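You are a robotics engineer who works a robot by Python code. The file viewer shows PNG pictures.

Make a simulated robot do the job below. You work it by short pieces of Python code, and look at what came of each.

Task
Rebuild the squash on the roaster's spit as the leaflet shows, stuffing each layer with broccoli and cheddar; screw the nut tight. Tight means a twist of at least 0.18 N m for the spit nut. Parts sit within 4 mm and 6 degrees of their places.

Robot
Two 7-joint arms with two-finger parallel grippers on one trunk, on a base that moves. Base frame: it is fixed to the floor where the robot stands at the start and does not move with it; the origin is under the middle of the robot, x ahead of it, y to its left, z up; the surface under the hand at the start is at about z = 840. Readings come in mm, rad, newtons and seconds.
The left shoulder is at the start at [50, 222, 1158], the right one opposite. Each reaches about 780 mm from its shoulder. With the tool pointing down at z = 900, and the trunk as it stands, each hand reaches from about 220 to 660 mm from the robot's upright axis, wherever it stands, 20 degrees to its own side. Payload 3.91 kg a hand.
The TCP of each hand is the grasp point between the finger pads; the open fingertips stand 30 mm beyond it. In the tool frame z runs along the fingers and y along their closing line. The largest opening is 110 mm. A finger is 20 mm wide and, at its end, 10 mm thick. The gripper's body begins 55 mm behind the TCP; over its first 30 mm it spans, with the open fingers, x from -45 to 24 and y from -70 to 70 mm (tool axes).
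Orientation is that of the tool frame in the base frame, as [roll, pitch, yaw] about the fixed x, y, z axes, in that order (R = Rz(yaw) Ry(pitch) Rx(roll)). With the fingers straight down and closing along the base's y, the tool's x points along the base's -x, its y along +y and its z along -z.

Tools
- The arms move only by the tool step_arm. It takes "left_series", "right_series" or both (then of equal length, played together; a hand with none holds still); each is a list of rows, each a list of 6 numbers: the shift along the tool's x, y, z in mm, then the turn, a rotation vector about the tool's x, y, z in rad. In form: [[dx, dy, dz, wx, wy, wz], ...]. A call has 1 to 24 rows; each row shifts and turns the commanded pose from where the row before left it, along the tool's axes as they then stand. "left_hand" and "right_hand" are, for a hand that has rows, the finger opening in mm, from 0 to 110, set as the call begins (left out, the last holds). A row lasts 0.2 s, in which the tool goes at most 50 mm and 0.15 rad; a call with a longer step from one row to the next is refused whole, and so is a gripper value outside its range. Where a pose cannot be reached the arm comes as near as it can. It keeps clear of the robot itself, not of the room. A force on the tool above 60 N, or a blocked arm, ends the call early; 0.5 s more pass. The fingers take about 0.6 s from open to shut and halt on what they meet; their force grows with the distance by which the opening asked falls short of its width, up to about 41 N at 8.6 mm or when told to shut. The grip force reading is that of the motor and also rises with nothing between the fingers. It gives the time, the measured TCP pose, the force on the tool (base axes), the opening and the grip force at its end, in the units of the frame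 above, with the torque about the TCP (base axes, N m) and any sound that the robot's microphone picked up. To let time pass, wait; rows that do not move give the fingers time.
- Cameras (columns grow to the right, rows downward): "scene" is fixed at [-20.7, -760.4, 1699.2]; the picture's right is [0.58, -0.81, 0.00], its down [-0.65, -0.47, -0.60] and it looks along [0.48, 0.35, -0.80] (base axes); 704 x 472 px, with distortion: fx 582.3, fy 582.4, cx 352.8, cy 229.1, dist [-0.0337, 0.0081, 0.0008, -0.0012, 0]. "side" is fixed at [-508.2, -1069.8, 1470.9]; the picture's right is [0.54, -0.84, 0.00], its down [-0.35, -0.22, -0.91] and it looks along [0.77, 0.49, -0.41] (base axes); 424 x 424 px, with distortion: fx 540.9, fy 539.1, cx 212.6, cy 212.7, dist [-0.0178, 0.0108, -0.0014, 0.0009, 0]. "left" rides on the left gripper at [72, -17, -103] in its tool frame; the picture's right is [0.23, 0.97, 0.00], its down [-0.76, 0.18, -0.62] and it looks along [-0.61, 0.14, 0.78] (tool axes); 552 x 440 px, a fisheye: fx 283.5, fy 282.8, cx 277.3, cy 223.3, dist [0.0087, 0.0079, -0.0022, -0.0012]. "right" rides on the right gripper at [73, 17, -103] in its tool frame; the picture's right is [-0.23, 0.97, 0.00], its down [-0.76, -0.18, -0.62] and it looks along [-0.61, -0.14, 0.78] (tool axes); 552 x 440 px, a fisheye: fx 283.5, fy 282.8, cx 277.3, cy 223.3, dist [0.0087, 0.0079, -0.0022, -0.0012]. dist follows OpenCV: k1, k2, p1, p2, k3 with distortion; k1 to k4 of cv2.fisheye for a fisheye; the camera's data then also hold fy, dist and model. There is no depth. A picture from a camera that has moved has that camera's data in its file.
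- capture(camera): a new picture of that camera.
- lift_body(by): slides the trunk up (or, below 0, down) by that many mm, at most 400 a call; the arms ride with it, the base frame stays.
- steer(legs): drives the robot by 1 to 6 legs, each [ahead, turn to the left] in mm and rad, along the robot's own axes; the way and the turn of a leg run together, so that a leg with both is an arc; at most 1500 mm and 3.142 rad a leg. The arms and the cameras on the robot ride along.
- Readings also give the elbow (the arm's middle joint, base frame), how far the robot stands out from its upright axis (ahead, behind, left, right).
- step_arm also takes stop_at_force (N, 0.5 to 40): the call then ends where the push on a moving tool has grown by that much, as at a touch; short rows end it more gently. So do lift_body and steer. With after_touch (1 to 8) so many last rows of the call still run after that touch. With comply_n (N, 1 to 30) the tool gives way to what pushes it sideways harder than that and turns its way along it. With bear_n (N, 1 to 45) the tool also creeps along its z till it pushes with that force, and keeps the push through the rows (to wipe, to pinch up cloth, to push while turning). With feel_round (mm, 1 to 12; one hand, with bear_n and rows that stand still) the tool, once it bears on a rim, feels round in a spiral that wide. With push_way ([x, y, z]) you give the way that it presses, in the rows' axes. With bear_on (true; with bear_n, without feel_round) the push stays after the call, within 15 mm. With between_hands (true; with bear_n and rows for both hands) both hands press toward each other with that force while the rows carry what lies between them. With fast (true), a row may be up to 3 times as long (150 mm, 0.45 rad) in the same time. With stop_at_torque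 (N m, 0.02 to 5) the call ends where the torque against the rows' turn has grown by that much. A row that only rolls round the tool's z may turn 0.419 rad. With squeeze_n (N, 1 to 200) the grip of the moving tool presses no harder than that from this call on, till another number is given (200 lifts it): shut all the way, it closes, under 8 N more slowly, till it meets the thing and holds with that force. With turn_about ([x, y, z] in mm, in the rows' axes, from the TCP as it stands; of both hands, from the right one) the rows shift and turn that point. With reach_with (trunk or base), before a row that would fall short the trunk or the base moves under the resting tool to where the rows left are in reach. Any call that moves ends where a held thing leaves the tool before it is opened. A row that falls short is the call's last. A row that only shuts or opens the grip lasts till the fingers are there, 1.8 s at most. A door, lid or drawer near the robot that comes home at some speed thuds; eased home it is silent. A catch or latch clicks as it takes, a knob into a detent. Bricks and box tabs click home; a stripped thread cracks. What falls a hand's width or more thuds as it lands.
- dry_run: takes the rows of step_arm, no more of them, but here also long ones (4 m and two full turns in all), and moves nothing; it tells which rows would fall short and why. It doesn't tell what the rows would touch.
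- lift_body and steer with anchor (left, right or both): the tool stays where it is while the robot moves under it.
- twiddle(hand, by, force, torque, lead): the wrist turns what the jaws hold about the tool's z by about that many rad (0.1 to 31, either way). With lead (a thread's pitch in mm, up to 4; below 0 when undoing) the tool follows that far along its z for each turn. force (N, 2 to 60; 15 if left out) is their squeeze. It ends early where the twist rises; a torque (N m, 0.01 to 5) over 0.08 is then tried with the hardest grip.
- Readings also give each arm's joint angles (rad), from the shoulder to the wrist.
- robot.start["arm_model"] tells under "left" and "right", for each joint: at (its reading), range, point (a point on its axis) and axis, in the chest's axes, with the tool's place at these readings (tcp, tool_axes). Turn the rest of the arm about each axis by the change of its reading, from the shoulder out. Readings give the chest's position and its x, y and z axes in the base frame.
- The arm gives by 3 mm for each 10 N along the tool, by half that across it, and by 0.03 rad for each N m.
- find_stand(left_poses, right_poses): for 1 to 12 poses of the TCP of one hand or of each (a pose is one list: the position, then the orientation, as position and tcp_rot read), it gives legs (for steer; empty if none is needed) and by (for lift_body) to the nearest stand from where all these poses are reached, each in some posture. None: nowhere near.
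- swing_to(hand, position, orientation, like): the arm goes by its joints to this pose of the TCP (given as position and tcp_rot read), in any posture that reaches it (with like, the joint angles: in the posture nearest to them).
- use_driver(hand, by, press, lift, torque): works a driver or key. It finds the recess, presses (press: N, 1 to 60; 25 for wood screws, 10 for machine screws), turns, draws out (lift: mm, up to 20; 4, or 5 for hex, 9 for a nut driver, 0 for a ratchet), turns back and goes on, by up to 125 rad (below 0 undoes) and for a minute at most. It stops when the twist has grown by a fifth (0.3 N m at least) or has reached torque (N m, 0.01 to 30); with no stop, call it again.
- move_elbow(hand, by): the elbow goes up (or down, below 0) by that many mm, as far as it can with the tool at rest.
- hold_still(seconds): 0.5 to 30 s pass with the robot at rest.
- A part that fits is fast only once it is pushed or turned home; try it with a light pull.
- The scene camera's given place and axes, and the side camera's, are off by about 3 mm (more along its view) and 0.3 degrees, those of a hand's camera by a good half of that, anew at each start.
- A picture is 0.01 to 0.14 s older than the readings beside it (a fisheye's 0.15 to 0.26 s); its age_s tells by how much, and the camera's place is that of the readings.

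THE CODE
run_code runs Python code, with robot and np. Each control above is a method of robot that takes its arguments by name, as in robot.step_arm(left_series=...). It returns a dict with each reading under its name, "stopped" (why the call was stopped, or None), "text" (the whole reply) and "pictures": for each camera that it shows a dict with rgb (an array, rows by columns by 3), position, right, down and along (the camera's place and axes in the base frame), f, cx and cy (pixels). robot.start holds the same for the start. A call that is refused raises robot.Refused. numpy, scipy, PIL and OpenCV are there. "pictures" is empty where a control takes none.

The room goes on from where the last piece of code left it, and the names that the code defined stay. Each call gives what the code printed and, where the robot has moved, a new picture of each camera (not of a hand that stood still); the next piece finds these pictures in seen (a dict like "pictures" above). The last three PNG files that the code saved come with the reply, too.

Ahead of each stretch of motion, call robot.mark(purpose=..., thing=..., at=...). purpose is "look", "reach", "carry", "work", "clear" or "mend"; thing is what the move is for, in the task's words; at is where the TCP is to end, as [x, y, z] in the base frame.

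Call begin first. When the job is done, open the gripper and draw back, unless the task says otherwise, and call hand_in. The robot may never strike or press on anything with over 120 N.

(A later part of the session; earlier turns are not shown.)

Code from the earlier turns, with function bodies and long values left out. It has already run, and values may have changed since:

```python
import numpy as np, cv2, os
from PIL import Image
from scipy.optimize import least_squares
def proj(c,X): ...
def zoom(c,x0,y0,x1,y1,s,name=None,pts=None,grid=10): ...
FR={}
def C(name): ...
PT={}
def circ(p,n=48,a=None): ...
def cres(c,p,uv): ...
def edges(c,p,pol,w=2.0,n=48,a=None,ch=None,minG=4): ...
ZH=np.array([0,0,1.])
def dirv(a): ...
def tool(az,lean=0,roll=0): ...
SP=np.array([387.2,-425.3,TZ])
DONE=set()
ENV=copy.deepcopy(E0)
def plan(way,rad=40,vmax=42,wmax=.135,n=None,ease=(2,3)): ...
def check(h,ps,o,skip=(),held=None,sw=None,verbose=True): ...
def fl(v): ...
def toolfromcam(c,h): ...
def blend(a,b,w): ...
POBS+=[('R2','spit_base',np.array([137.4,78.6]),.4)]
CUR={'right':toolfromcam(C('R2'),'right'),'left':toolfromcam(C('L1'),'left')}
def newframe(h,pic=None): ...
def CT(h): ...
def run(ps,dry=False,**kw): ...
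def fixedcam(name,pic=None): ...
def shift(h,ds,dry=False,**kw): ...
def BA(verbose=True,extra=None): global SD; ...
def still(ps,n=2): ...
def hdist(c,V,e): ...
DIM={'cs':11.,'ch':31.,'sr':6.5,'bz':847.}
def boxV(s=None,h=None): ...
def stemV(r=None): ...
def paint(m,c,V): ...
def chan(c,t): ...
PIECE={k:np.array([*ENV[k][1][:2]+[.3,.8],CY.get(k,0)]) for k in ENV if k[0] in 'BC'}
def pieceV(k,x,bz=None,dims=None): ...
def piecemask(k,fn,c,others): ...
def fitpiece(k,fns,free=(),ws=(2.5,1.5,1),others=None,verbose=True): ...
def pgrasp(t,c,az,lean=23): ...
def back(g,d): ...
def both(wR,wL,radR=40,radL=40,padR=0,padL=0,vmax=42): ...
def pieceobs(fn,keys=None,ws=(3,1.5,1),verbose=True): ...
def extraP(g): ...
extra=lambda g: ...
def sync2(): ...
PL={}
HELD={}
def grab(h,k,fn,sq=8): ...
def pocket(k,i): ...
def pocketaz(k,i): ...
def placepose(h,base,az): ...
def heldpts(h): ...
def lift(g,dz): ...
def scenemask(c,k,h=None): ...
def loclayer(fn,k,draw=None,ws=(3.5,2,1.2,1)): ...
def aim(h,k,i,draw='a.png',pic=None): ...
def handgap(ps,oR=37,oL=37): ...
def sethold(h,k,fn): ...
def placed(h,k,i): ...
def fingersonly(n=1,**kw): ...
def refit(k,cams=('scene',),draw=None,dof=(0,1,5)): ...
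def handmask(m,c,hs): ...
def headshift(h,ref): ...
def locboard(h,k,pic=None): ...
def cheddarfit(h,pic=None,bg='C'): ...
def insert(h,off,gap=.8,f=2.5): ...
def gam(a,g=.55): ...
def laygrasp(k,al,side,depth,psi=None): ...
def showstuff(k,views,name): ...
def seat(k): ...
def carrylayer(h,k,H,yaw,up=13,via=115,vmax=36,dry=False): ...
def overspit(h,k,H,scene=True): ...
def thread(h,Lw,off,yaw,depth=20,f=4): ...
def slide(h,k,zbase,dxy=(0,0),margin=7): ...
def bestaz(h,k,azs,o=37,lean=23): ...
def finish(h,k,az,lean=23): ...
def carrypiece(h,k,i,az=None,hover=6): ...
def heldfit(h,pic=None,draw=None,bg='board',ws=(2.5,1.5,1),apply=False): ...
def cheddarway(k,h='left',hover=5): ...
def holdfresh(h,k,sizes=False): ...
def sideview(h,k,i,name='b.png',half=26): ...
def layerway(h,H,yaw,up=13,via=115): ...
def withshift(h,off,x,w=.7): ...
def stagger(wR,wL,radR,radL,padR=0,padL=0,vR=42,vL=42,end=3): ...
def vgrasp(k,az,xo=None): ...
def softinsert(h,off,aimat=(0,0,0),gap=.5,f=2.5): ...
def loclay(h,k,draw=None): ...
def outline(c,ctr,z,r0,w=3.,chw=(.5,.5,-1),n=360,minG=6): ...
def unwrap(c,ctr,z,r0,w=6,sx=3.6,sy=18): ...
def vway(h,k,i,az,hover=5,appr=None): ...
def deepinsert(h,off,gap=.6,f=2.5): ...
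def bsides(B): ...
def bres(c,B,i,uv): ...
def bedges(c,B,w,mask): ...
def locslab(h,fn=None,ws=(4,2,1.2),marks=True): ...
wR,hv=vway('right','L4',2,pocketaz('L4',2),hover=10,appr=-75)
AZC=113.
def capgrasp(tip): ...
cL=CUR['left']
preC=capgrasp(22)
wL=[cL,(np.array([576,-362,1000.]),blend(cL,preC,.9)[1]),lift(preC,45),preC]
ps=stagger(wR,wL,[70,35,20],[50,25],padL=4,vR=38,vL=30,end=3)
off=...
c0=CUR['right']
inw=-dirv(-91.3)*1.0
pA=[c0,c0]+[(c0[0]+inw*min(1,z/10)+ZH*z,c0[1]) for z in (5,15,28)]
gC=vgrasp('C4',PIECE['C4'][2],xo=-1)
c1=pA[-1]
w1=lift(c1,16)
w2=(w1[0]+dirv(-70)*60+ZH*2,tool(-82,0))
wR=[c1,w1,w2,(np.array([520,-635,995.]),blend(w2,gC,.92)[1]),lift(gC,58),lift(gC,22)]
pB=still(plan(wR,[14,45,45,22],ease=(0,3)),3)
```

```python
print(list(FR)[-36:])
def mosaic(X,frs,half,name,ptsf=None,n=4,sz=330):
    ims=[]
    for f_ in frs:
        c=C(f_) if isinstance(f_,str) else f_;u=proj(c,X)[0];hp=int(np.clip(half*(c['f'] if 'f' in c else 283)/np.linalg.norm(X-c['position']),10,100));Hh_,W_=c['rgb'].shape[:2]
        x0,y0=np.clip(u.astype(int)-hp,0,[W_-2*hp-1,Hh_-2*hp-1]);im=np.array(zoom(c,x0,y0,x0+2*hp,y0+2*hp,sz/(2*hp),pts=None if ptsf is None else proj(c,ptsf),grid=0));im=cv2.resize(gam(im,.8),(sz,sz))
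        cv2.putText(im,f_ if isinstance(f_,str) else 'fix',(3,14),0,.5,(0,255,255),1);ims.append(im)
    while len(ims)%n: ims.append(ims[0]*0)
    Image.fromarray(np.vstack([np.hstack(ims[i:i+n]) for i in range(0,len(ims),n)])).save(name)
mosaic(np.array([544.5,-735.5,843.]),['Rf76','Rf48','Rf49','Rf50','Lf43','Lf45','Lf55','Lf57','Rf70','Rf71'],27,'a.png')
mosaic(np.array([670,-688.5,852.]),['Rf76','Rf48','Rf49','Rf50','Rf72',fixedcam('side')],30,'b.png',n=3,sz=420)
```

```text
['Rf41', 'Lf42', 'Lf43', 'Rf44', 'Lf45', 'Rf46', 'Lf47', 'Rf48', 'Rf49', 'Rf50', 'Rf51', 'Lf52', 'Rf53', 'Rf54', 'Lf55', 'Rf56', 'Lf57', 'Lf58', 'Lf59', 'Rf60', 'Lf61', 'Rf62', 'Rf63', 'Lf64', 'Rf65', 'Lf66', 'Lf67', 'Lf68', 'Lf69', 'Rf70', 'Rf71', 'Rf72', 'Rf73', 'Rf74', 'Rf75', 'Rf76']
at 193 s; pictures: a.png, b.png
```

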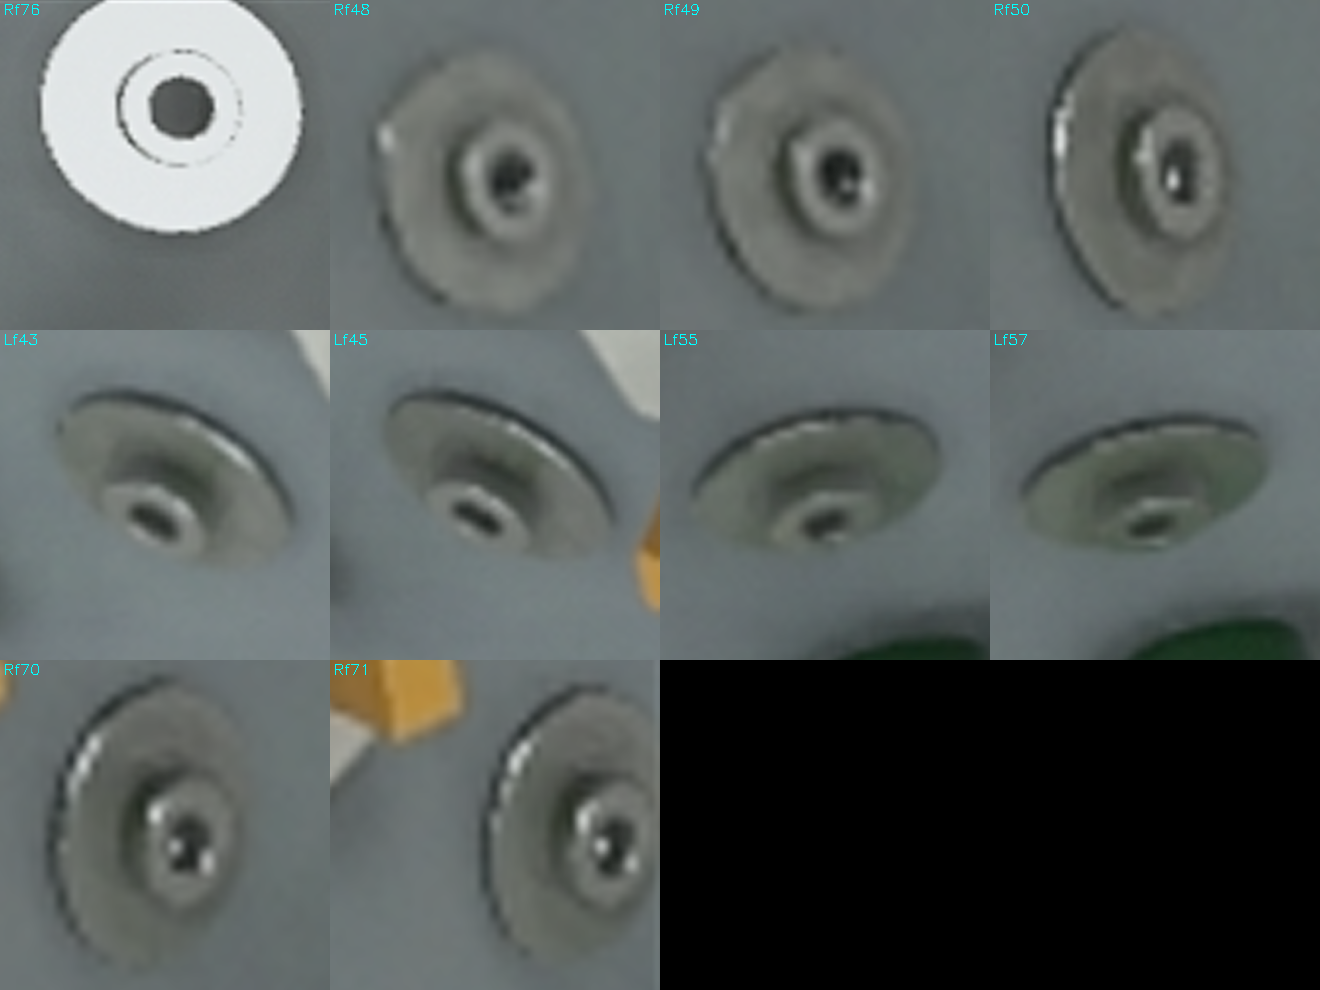

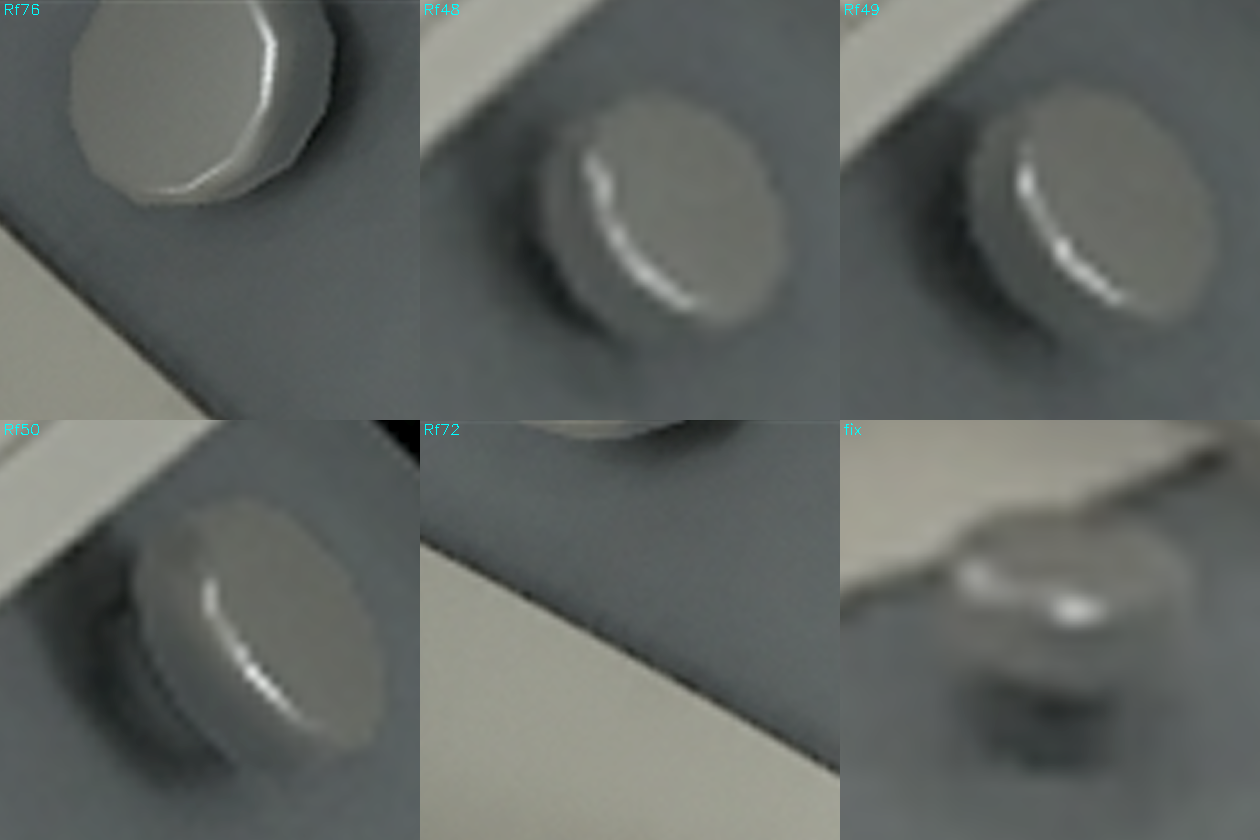

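```python
WS=np.array([544.6,-735.0,842.3,18.2,846.8,8.3,4.4])  # x,y,disc z,disc r,hub z,hub r,hole r
def wcirc(W): return [[W[0],W[1],W[2],W[3]],[W[0],W[1],W[4],W[5]],[W[0],W[1],W[4],W[6]]]
def wedges(c,W,w,sat=False):
    E=[];d=c['position'][:2]-W[:2];a0=np.arctan2(d[1],d[0]);cs=wcirc(W)
    if sat: return [(0,edges(c,cs[0],-1,w,n=64)),(2,edges(c,cs[2],1,w,n=32))]
    E.append((0,edges(c,cs[0],-1,w,a=a0+np.linspace(-1.2,1.2,20),minG=5)))
    E.append((0,edges(c,cs[0],-1,w,a=a0+np.pi+np.r_[np.linspace(-1.6,-.8,8),np.linspace(.8,1.6,8)],ch=(1,0,-1),minG=2.5)))
    E.append((1,edges(c,cs[1],-1,w,a=a0+np.linspace(-1.3,1.3,12),minG=4)))
    E.append((2,edges(c,cs[2],1,w,a=a0+np.linspace(-1.9,1.9,12),minG=5)))
    return [(i,e) for i,e in E if len(e)>2]
fr=['Rf76','Rf48','Rf49','Rf50','Lf43','Lf45','Lf55','Lf57','Rf70'];cam={f_:C(f_) for f_ in fr}
off2={f_:np.zeros(2) for f_ in fr}
for w in (2.5,1.5,1,1):
    E={f_:wedges(cam[f_],WS,w,f_=='Rf76') for f_ in fr}
    s=least_squares(lambda W:np.concatenate([cres(cam[f_],wcirc(W)[i],e) for f_ in fr for i,e in E[f_]]),WS,loss='cauchy',f_scale=.4);WS=s.x;print(WS,np.median(np.abs(s.fun)))
mosaic(np.array([*WS[:2],843.]),fr,24,'a.png',ptsf=np.vstack([circ(cc,24) for cc in wcirc(WS)]),n=3,sz=420)
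```

```text
[ 543.36 -735.48  841.22   19.73  847.2     8.99    4.69] 0.24752911660796606
[ 543.31 -735.54  841.22   19.77  847.22    9.04    4.76] 0.2301269262656089
[ 543.31 -735.54  841.22   19.77  847.19    8.98    4.77] 0.21154489808163324
[ 543.31 -735.54  841.22   19.77  847.19    8.99    4.77] 0.20324666857571277
at 193 s; pictures: a.png
```

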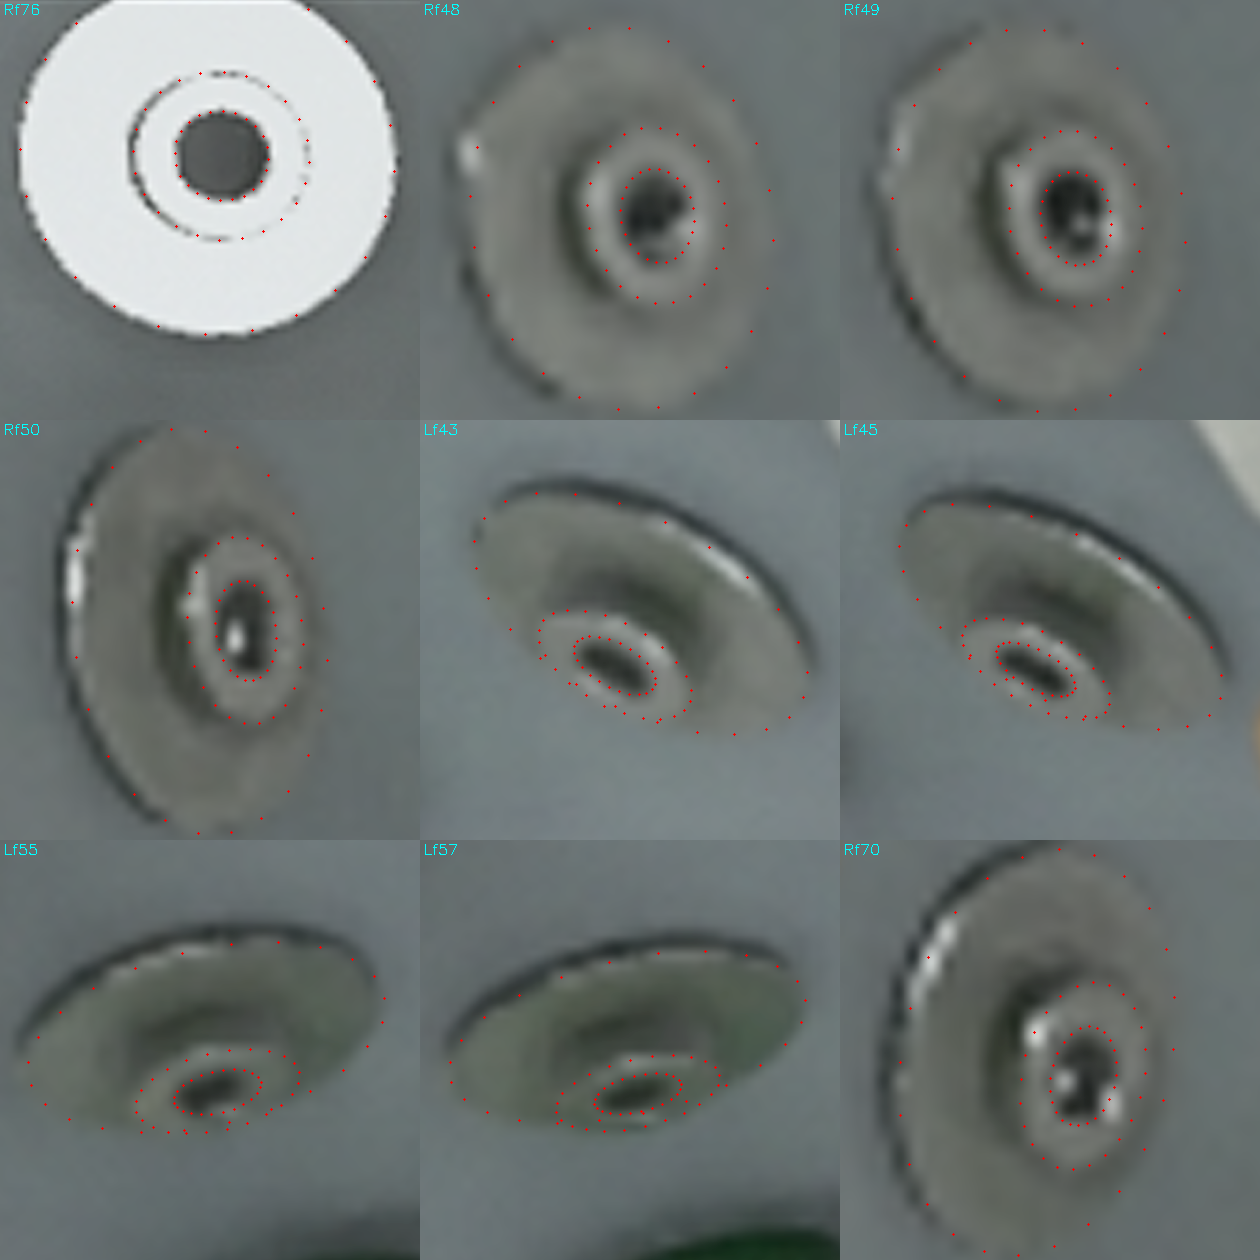

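```python
PT['wash']=np.array([WS[0],WS[1],WS[4]])
def washobs(fn,sat=False,s_=.2):
    c=C(fn);W=WS.copy();W[:2]=PT['wash'][:2];dz=PT['wash'][2]-WS[4];W[[2,4]]+=dz
    for w in (3,1.5,1):
        E=wedges(c,W,w,sat);s=least_squares(lambda y:np.concatenate([cres(c,wcirc(np.r_[y,W[2:]])[i],e) for i,e in E]),W[:2],loss='cauchy',f_scale=.4);W[:2]=s.x
    uv=proj(c,np.array([W[0],W[1],W[4]]))[0];POBS[:]=[o for o in POBS if not(o[0]==fn and o[1]=='wash')];POBS.append((fn,'wash',uv,s_));print(fn,'wash',(uv-proj(c,PT['wash'])[0]).round(2),len(s.fun),np.median(np.abs(s.fun)).round(2))
for f_ in fr: washobs(f_,f_=='Rf76',.12 if f_=='Rf76' else .22)
BA(extra=extra,verbose=False);sync2();print(PT['wash'],SD['p','wash'],PT['xC4'],PT['tip'],DIM['bz'])
tl=toolfromcam(C('Rf76'),'right');print('dp',FR['Rf76']['dp'][:3],SD['f','Rf76'][:3],tl[0]-CUR['right'][0]);CUR['right']=(tl[0],blend(CUR['right'],tl,.5)[1])
gC=vgrasp('C4',PIECE['C4'][2],xo=-1);gC=(gC[0]+gC[1][:,1]*.4,gC[1])
r=run({'right':still(plan([CUR['right'],gC],n=4,ease=(1,2)),3)})
fnR=newframe('right');pieceobs(fnR);washobs(fnR,True,.12);BA(extra=extra,verbose=False);sync2()
tl=toolfromcam(C(fnR),'right');print('dp',FR[fnR]['dp'][:3],SD['f',fnR][:3],tl[0]-CUR['right'][0]);CUR['right']=(tl[0],blend(CUR['right'],tl,.5)[1]);print('C4 in tool',tl[1].T@(ENV['C4'][1]+ZH*24-tl[0]))
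```

```text
Rf76 wash [ 0.07 -0.02] 83 0.1
Rf48 wash [-0.04  0.22] 58 0.11
Rf49 wash [-0.12 -0.44] 60 0.19
Rf50 wash [ 0.01 -0.23] 60 0.23
Lf43 wash [-0.03  0.21] 60 0.22
Lf45 wash [-0.2   0.06] 59 0.2
Lf55 wash [-0.43 -0.17] 57 0.28
Lf57 wash [-0.2  -0.05] 54 0.2
Rf70 wash [0.09 0.01] 56 0.18
[ 543.19 -735.2   847.46] [0.21 0.31 0.34] [ 534.58 -651.08  864.76] [ 388.13 -425.85 1061.94] 849.7123587697951
dp [0.04 0.2  0.06] [0.26 0.28 0.43] [-0.13  0.33  0.3 ]
t=194.7 stopped=None
 right p=[ 537.  -650.3  896.8] open=24.9 grip=0.0 F=[0.3, 0.2, -0.2] M=[0.01, 0.0, -0.05] q=[ 1.55  0.31 -2.06  1.   -1.3   1.14  1.09] elbz=1204
 left_mean force: [0.24, 0.34, 0.13]
 right_mean force: [0.31, -0.11, 0.3]
 right joints allow a turn about the tool's z of: [1.92, -4.014]
  right read-target [1.66 1.54 0.2 ] [ 7. -1.  5.]
Rf77 []
Rf77 wash [-0.6   0.41] 80 0.11
dp [ 0.21 -0.1  -0.16] [0.28 0.41 0.45] [ 0.73 -0.2   0.35]
C4 in tool [-1.56  1.01 23.43]
at 195 s; pictures: scene, right, side
```

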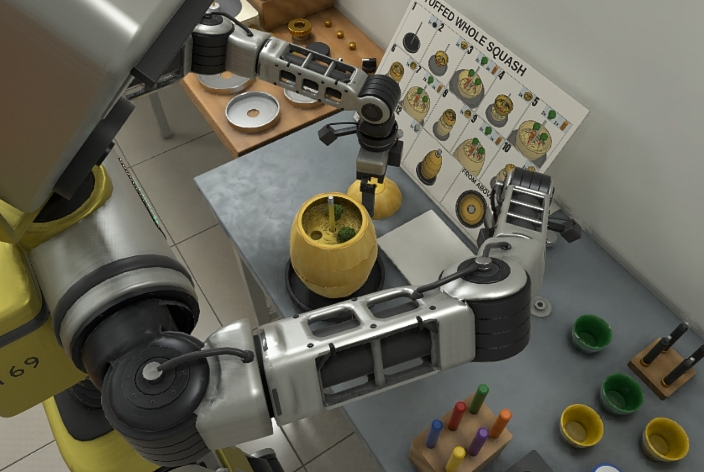

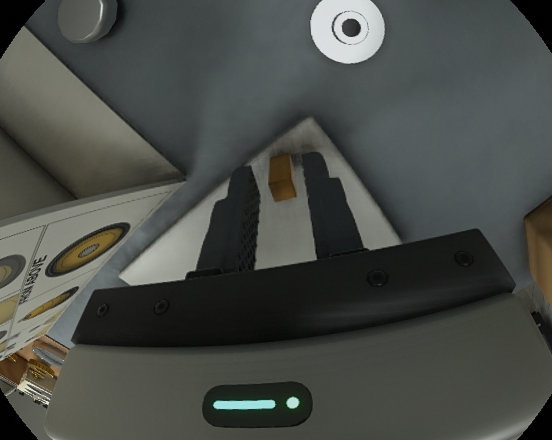

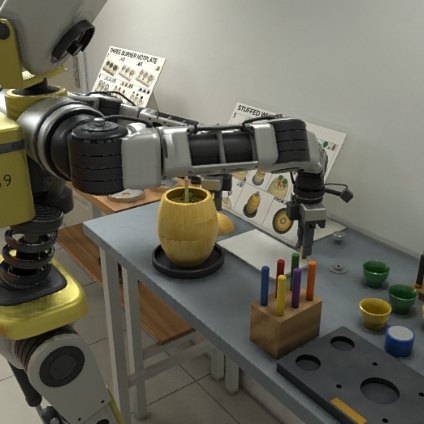

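```python
c=C(fnR);uv=proj(c,pieceV('C4',PIECE['C4']));m_=uv.mean(0).astype(int);Image.fromarray(gam(zoom(c,m_[0]-35,m_[1]-35,m_[0]+35,m_[1]+35,10,pts=uv),.7)).save('a.png')
dy=CUR['right'][1][:,1]*1.2
r=shift('right',[dy,dy,dy],right_hand=0,squeeze_n=8)
if r['right_opening']>12.5: r=fingersonly(1,right_hand=0,squeeze_n=8)
DONE.add('C4');fnR=newframe('right');washobs(fnR,True,.12);BA(extra=extra,verbose=False);sync2()
tl=toolfromcam(C(fnR),'right');print('dp',FR[fnR]['dp'][:3],SD['f',fnR][:3],tl[0]-CUR['right'][0]);CUR['right']=(tl[0],blend(CUR['right'],tl,.5)[1])
ENV['C4']=('C',np.array([*PT['xC4'][:2],DIM['bz']]));sethold('right','C4',fnR);print(HELD['right']);x=heldfit('right',FR[fnR]['pic'],draw='b.png')
```

```text
t=195.8 stopped=None
 right p=[ 536.5 -651.   896.8] open=11.3 grip=6.5 F=[0.4, 0.1, -0.2] M=[-0.01, 0.0, 0.0] q=[ 1.55  0.31 -2.06  1.   -1.3   1.14  1.1 ] elbz=1203
 left_mean force: [-0.15, -0.19, -0.23]
 right_mean force: [-0.15, -0.61, 0.14]
 right joints allow a turn about the tool's z of: [1.92, -4.014]
  right read-target [ 0.65  1.22 -0.23] [ 2. -0.  1.]
Rf78 wash [-1.04  0.93] 80 0.1
dp [ 0.37 -0.25 -0.33] [0.28 0.41 0.46] [-0.59 -0.13 -0.2 ]
{'k': 'C4', 'p': array([-1.07, -0.  , 47.15]), 'R': array([[ 1.,  0., -0.],
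       [ 0., -1.,  0.],
       [-0.,  0., -1.]])}
held C4 shift y, outward [-0.43 -0.06] n 39 med 0.28
at 196 s; pictures: scene, right, side, a.png, b.png
```

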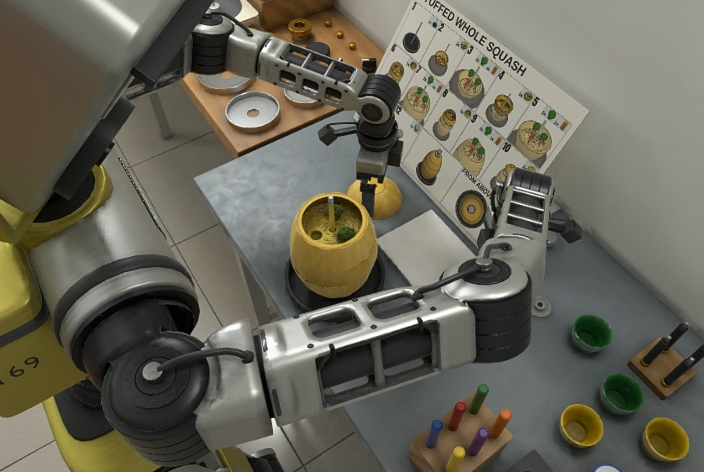

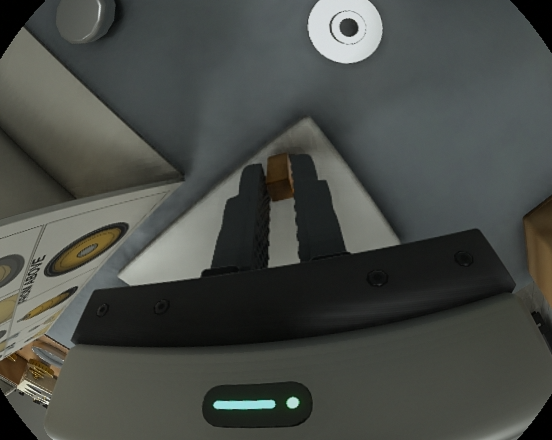

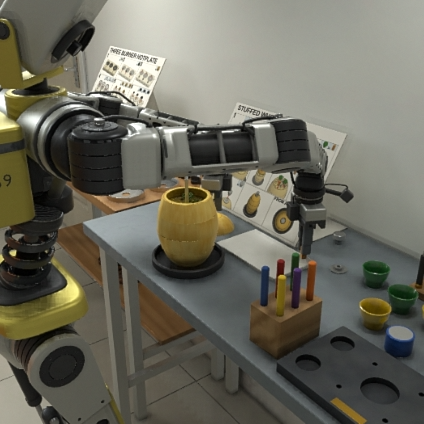

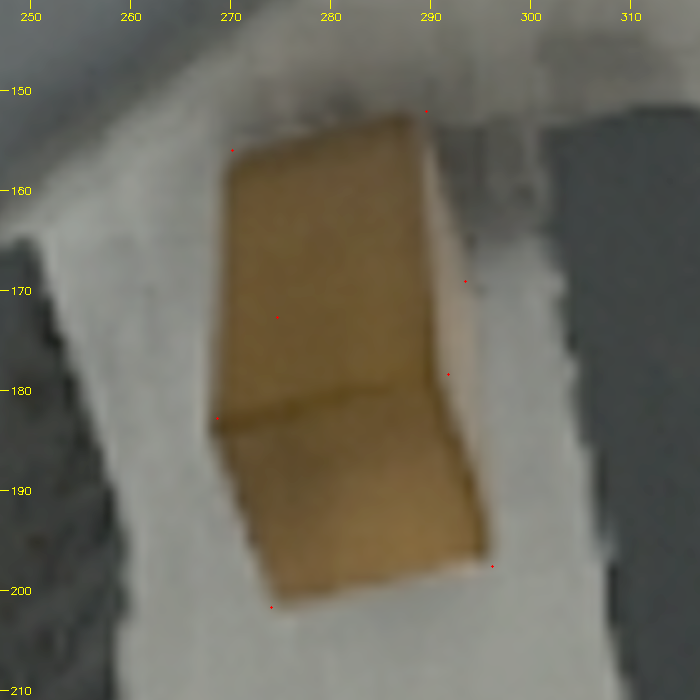

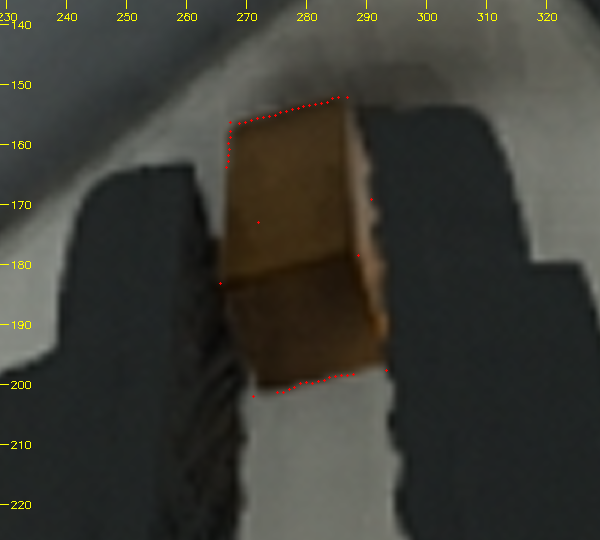

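```python
HELD['right']['p']=HELD['right']['p']+[-.1,-.43,0]
azp=pocketaz('L4',1)-180;hv=placepose('right',pocket('L4',1)+ZH*5,azp);c0=CUR['right'];top_=lift(hv,37);zt=top_[0][2]+4
wR=[c0,(np.array([c0[0][0]-5,c0[0][1]+5,zt-60]),c0[1]),(np.array([*(SP+dirv(-100)*85)[:2],zt+4]),blend(c0,hv,.8)[1]),(np.array([*(SP+dirv(-165)*50)[:2],zt]),hv[1]),top_,hv]
pR=plan(wR,[70,50,25,18],vmax=38);ps={'right':still(pR,4)};check('right',pR,11.3,held=heldpts('right'))
if handgap({'right':pR,'left':[CUR['left']]*len(pR)},oL=110)>40 and run(ps,dry=True):
    robot.mark(purpose='carry',thing='cheddar into the fourth layer',at=fl(lift(hv,-14)[0]))
    r=run(ps)
    off,x=aim('right','L4',1)
```

```text
right 15 rows; joint margin (0.43, 4, 10) [('h:L4', (5.2, 14)), ('f:L4', (6.4, 14)), ('f:spit', (11.5, 13)), ('h:spit', (14.4, 13)), ('f:inB3', (18.2, 14)), ('f:inB6', (18.5, 14))]
hand gap (120, 14)
t=199.7 stopped=None
 right p=[ 367.9 -410.9 1034.3] open=11.3 grip=6.1 F=[0.1, 1.0, 0.4] M=[-0.01, -0.03, 0.01] q=[ 1.99  0.18 -1.94  1.98 -1.27  1.16  1.83] elbz=1334
 left_mean force: [0.11, 0.07, 0.23]
 right_mean force: [0.09, 0.04, 0.01]
 right joints allow a turn about the tool's z of: [1.745, -4.887]
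  right read-target [ 0.17  1.28 -1.24] [-0. -4. -2.]
few edges
loc L4 [149, 10, 6] med 0.1 inl 0.95 dp [-1.02 -0.38  1.24] [-0.8  0.2  0.2] marks 0
piece base - pocket mouth [0.63 2.12 3.28] tilt (array([-0.09,  0.01]), -31.1) cmd err [ 0.48  1.62 -1.22]
at 200 s; pictures: scene, right, side, a.png
```

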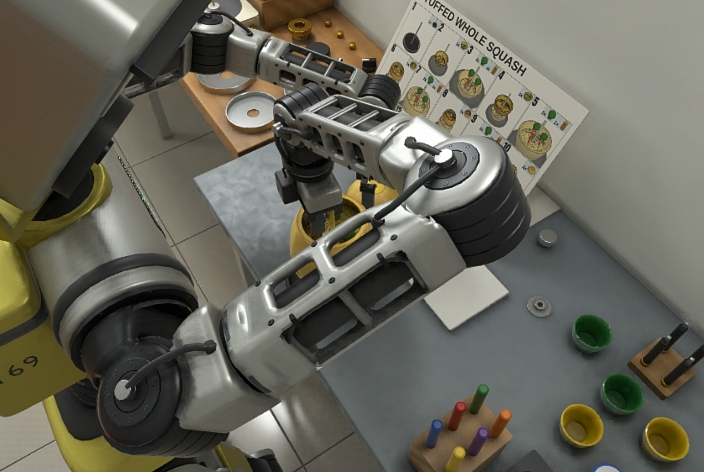

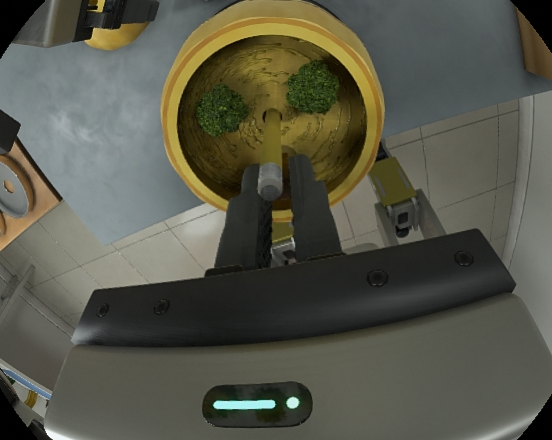

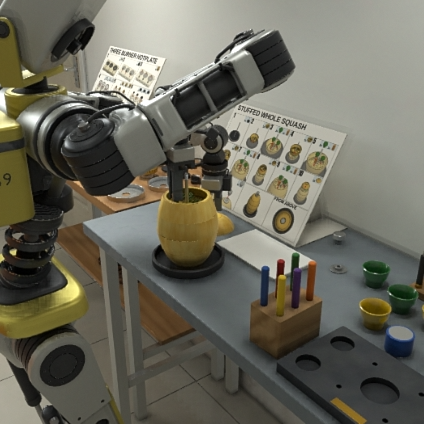

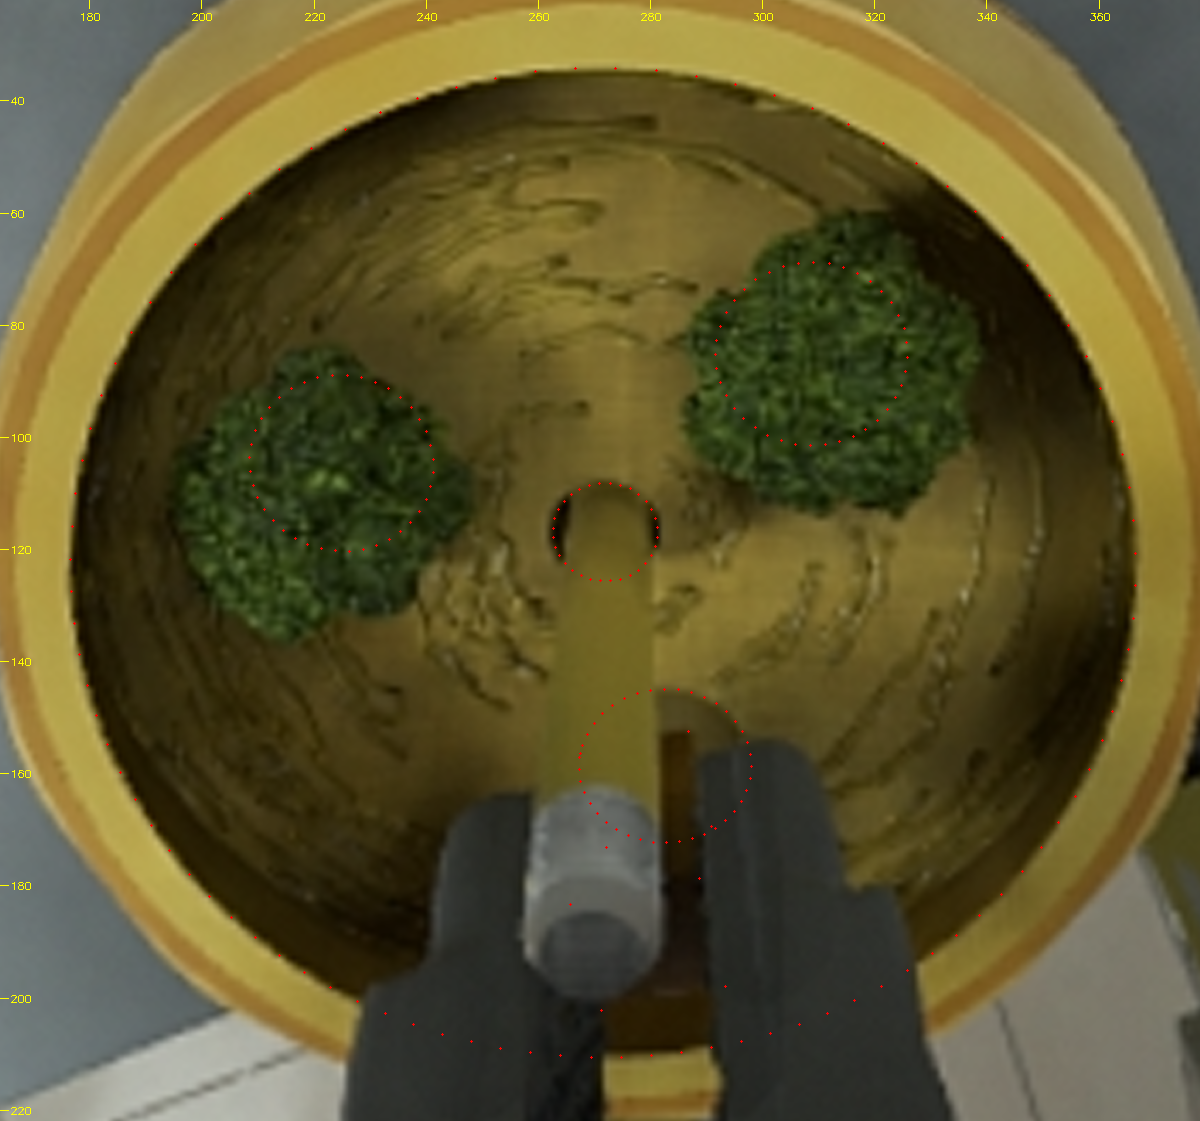

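```python
d=-off*[1,1,0]
r=shift('right',[d*.75+[0,0,-.8],d+[0,0,-1.6],d+[0,0,-1.6],d+[0,0,-1.6]])
off,x=aim('right','L4',1)
```

```text
t=200.6 stopped=None
 right p=[ 367.7 -412.  1030.6] open=11.3 grip=6.7 F=[-1.0, 0.4, -0.5] M=[0.0, -0.02, -0.05] q=[ 1.99  0.19 -1.95  1.98 -1.28  1.16  1.83] elbz=1333
 left_mean force: [0.14, -0.03, 0.06]
 right_mean force: [-0.16, 0.19, 0.24]
 right joints allow a turn about the tool's z of: [1.745, -4.887]
  right read-target [ 0.05  0.18 -1.62] [-0. -2. -1.]
few edges
loc L4 [149, 12] med 0.1 inl 0.96 dp [ 0.19  0.71 -0.51] [-0.9  1.2  0.8] marks 0
piece base - pocket mouth [-0.04 -0.09  1.72] tilt (array([-0.07,  0.05]), -31.1) cmd err [-0.04 -0.13  0.68]
at 201 s; pictures: scene, side, a.png
```

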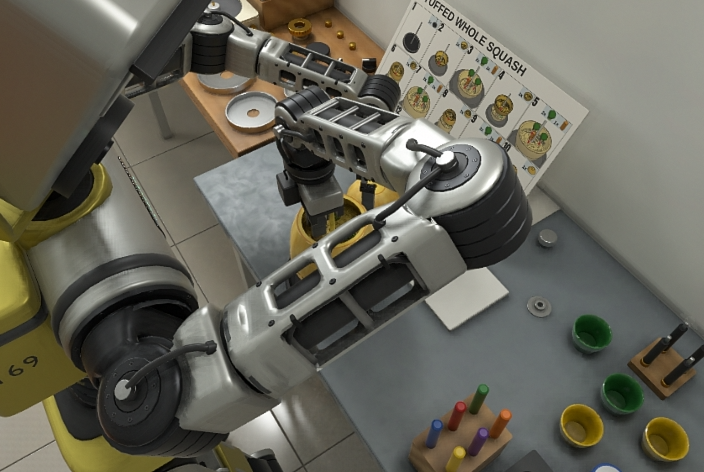

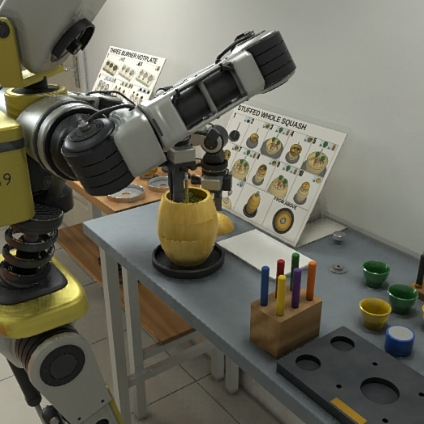

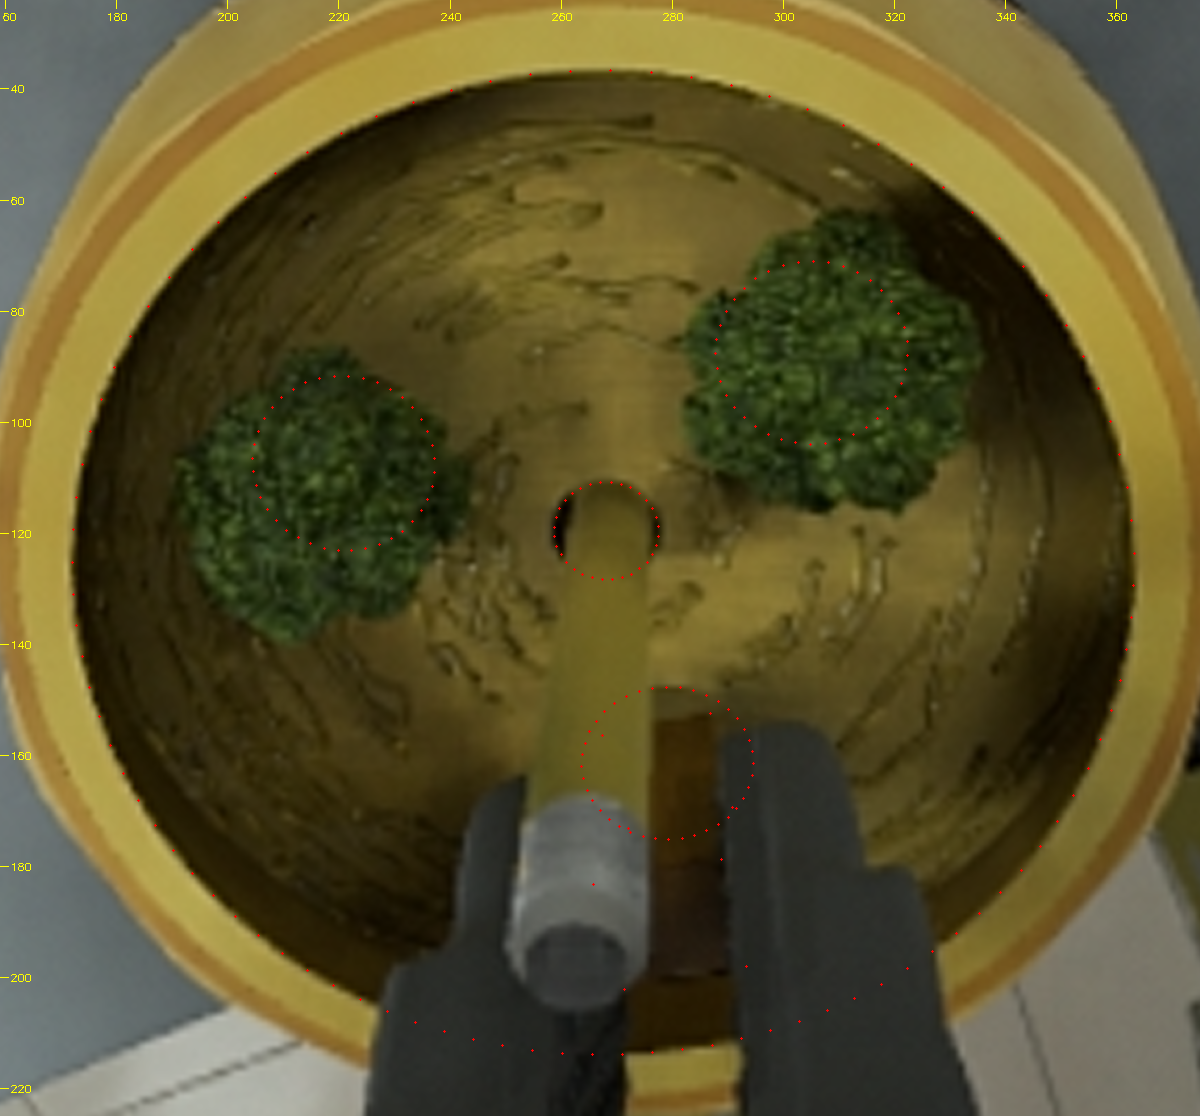

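```python
r=softinsert('right',off,(0,-.15,0))
```

```text
t=203.1 stopped=stopped in row 8 (right hand): the force on the tool changed by as much as was asked; the commanded pose now lies on the row's line, as far along as the tool got
 right p=[ 366.2 -413.7 1021.3] open=11.3 grip=6.0 F=[-0.3, 1.0, 0.0] M=[0.02, 0.01, -0.01] q=[ 1.97  0.18 -1.97  1.98 -1.31  1.14  1.84] elbz=1327
 right joints allow a turn about the tool's z of: [1.745, -4.887]
 stopped in row 8 (right hand): the force on the tool changed by as much as was asked; the commanded pose now lies on the row's line, as far along as the tool got
  right read-target [-1.46 -1.41  0.01] [-0. -2. -1.]
went down 11.0 of 11.0
piece moved in the fingers (px) 0 -3 0.97
at 203 s; pictures: scene, right, side
```

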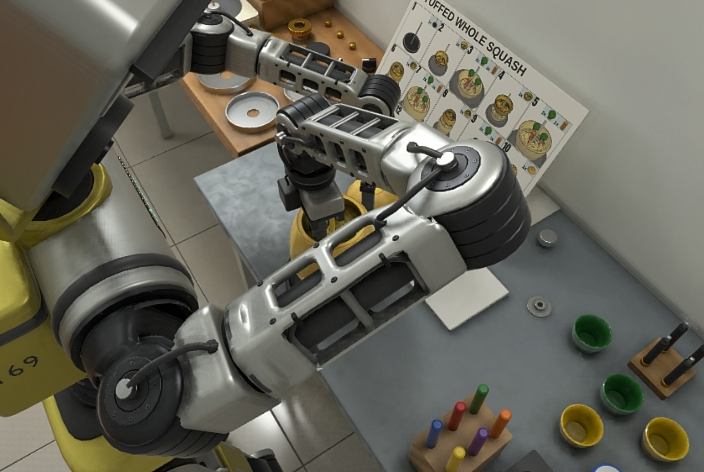

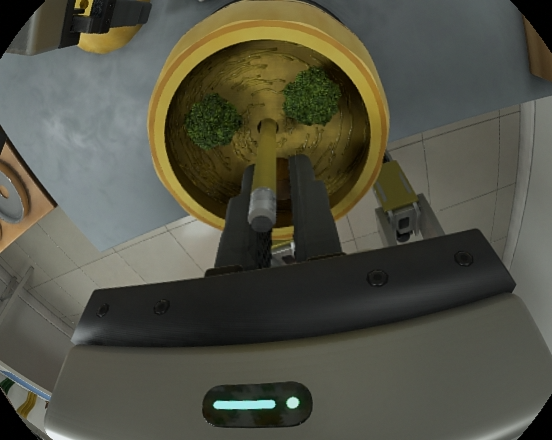

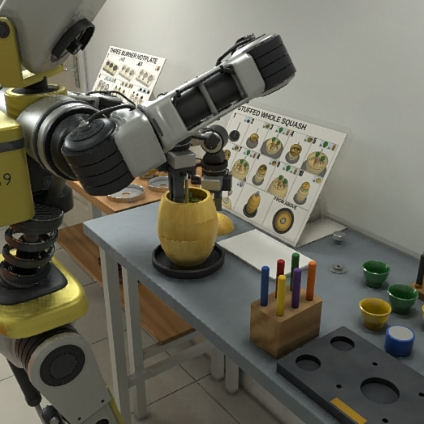

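```python
off,x=aim('right','L4',1)
c=dict(CT('right'),rgb=FR[list(FR)[-1]]['pic']['rgb']);Hh=HELD['right']
Image.fromarray(gam(zoom(c,250,140,310,215,12,pts=proj(c,boxV()@Hh['R'].T+Hh['p'])),.5)).save('b.png')
```

```text
few edges
loc L4 [151] med 0.1 inl 0.99 dp [-1.69 -1.19  0.58] [0.2 0.1 0.3] marks 0
piece base - pocket mouth [ 0.54 -0.49 -9.86] tilt (array([-0.11,  0.06]), -31.1) cmd err [ 1.97  1.07 -0.63]
at 203 s; pictures: a.png, b.png
```

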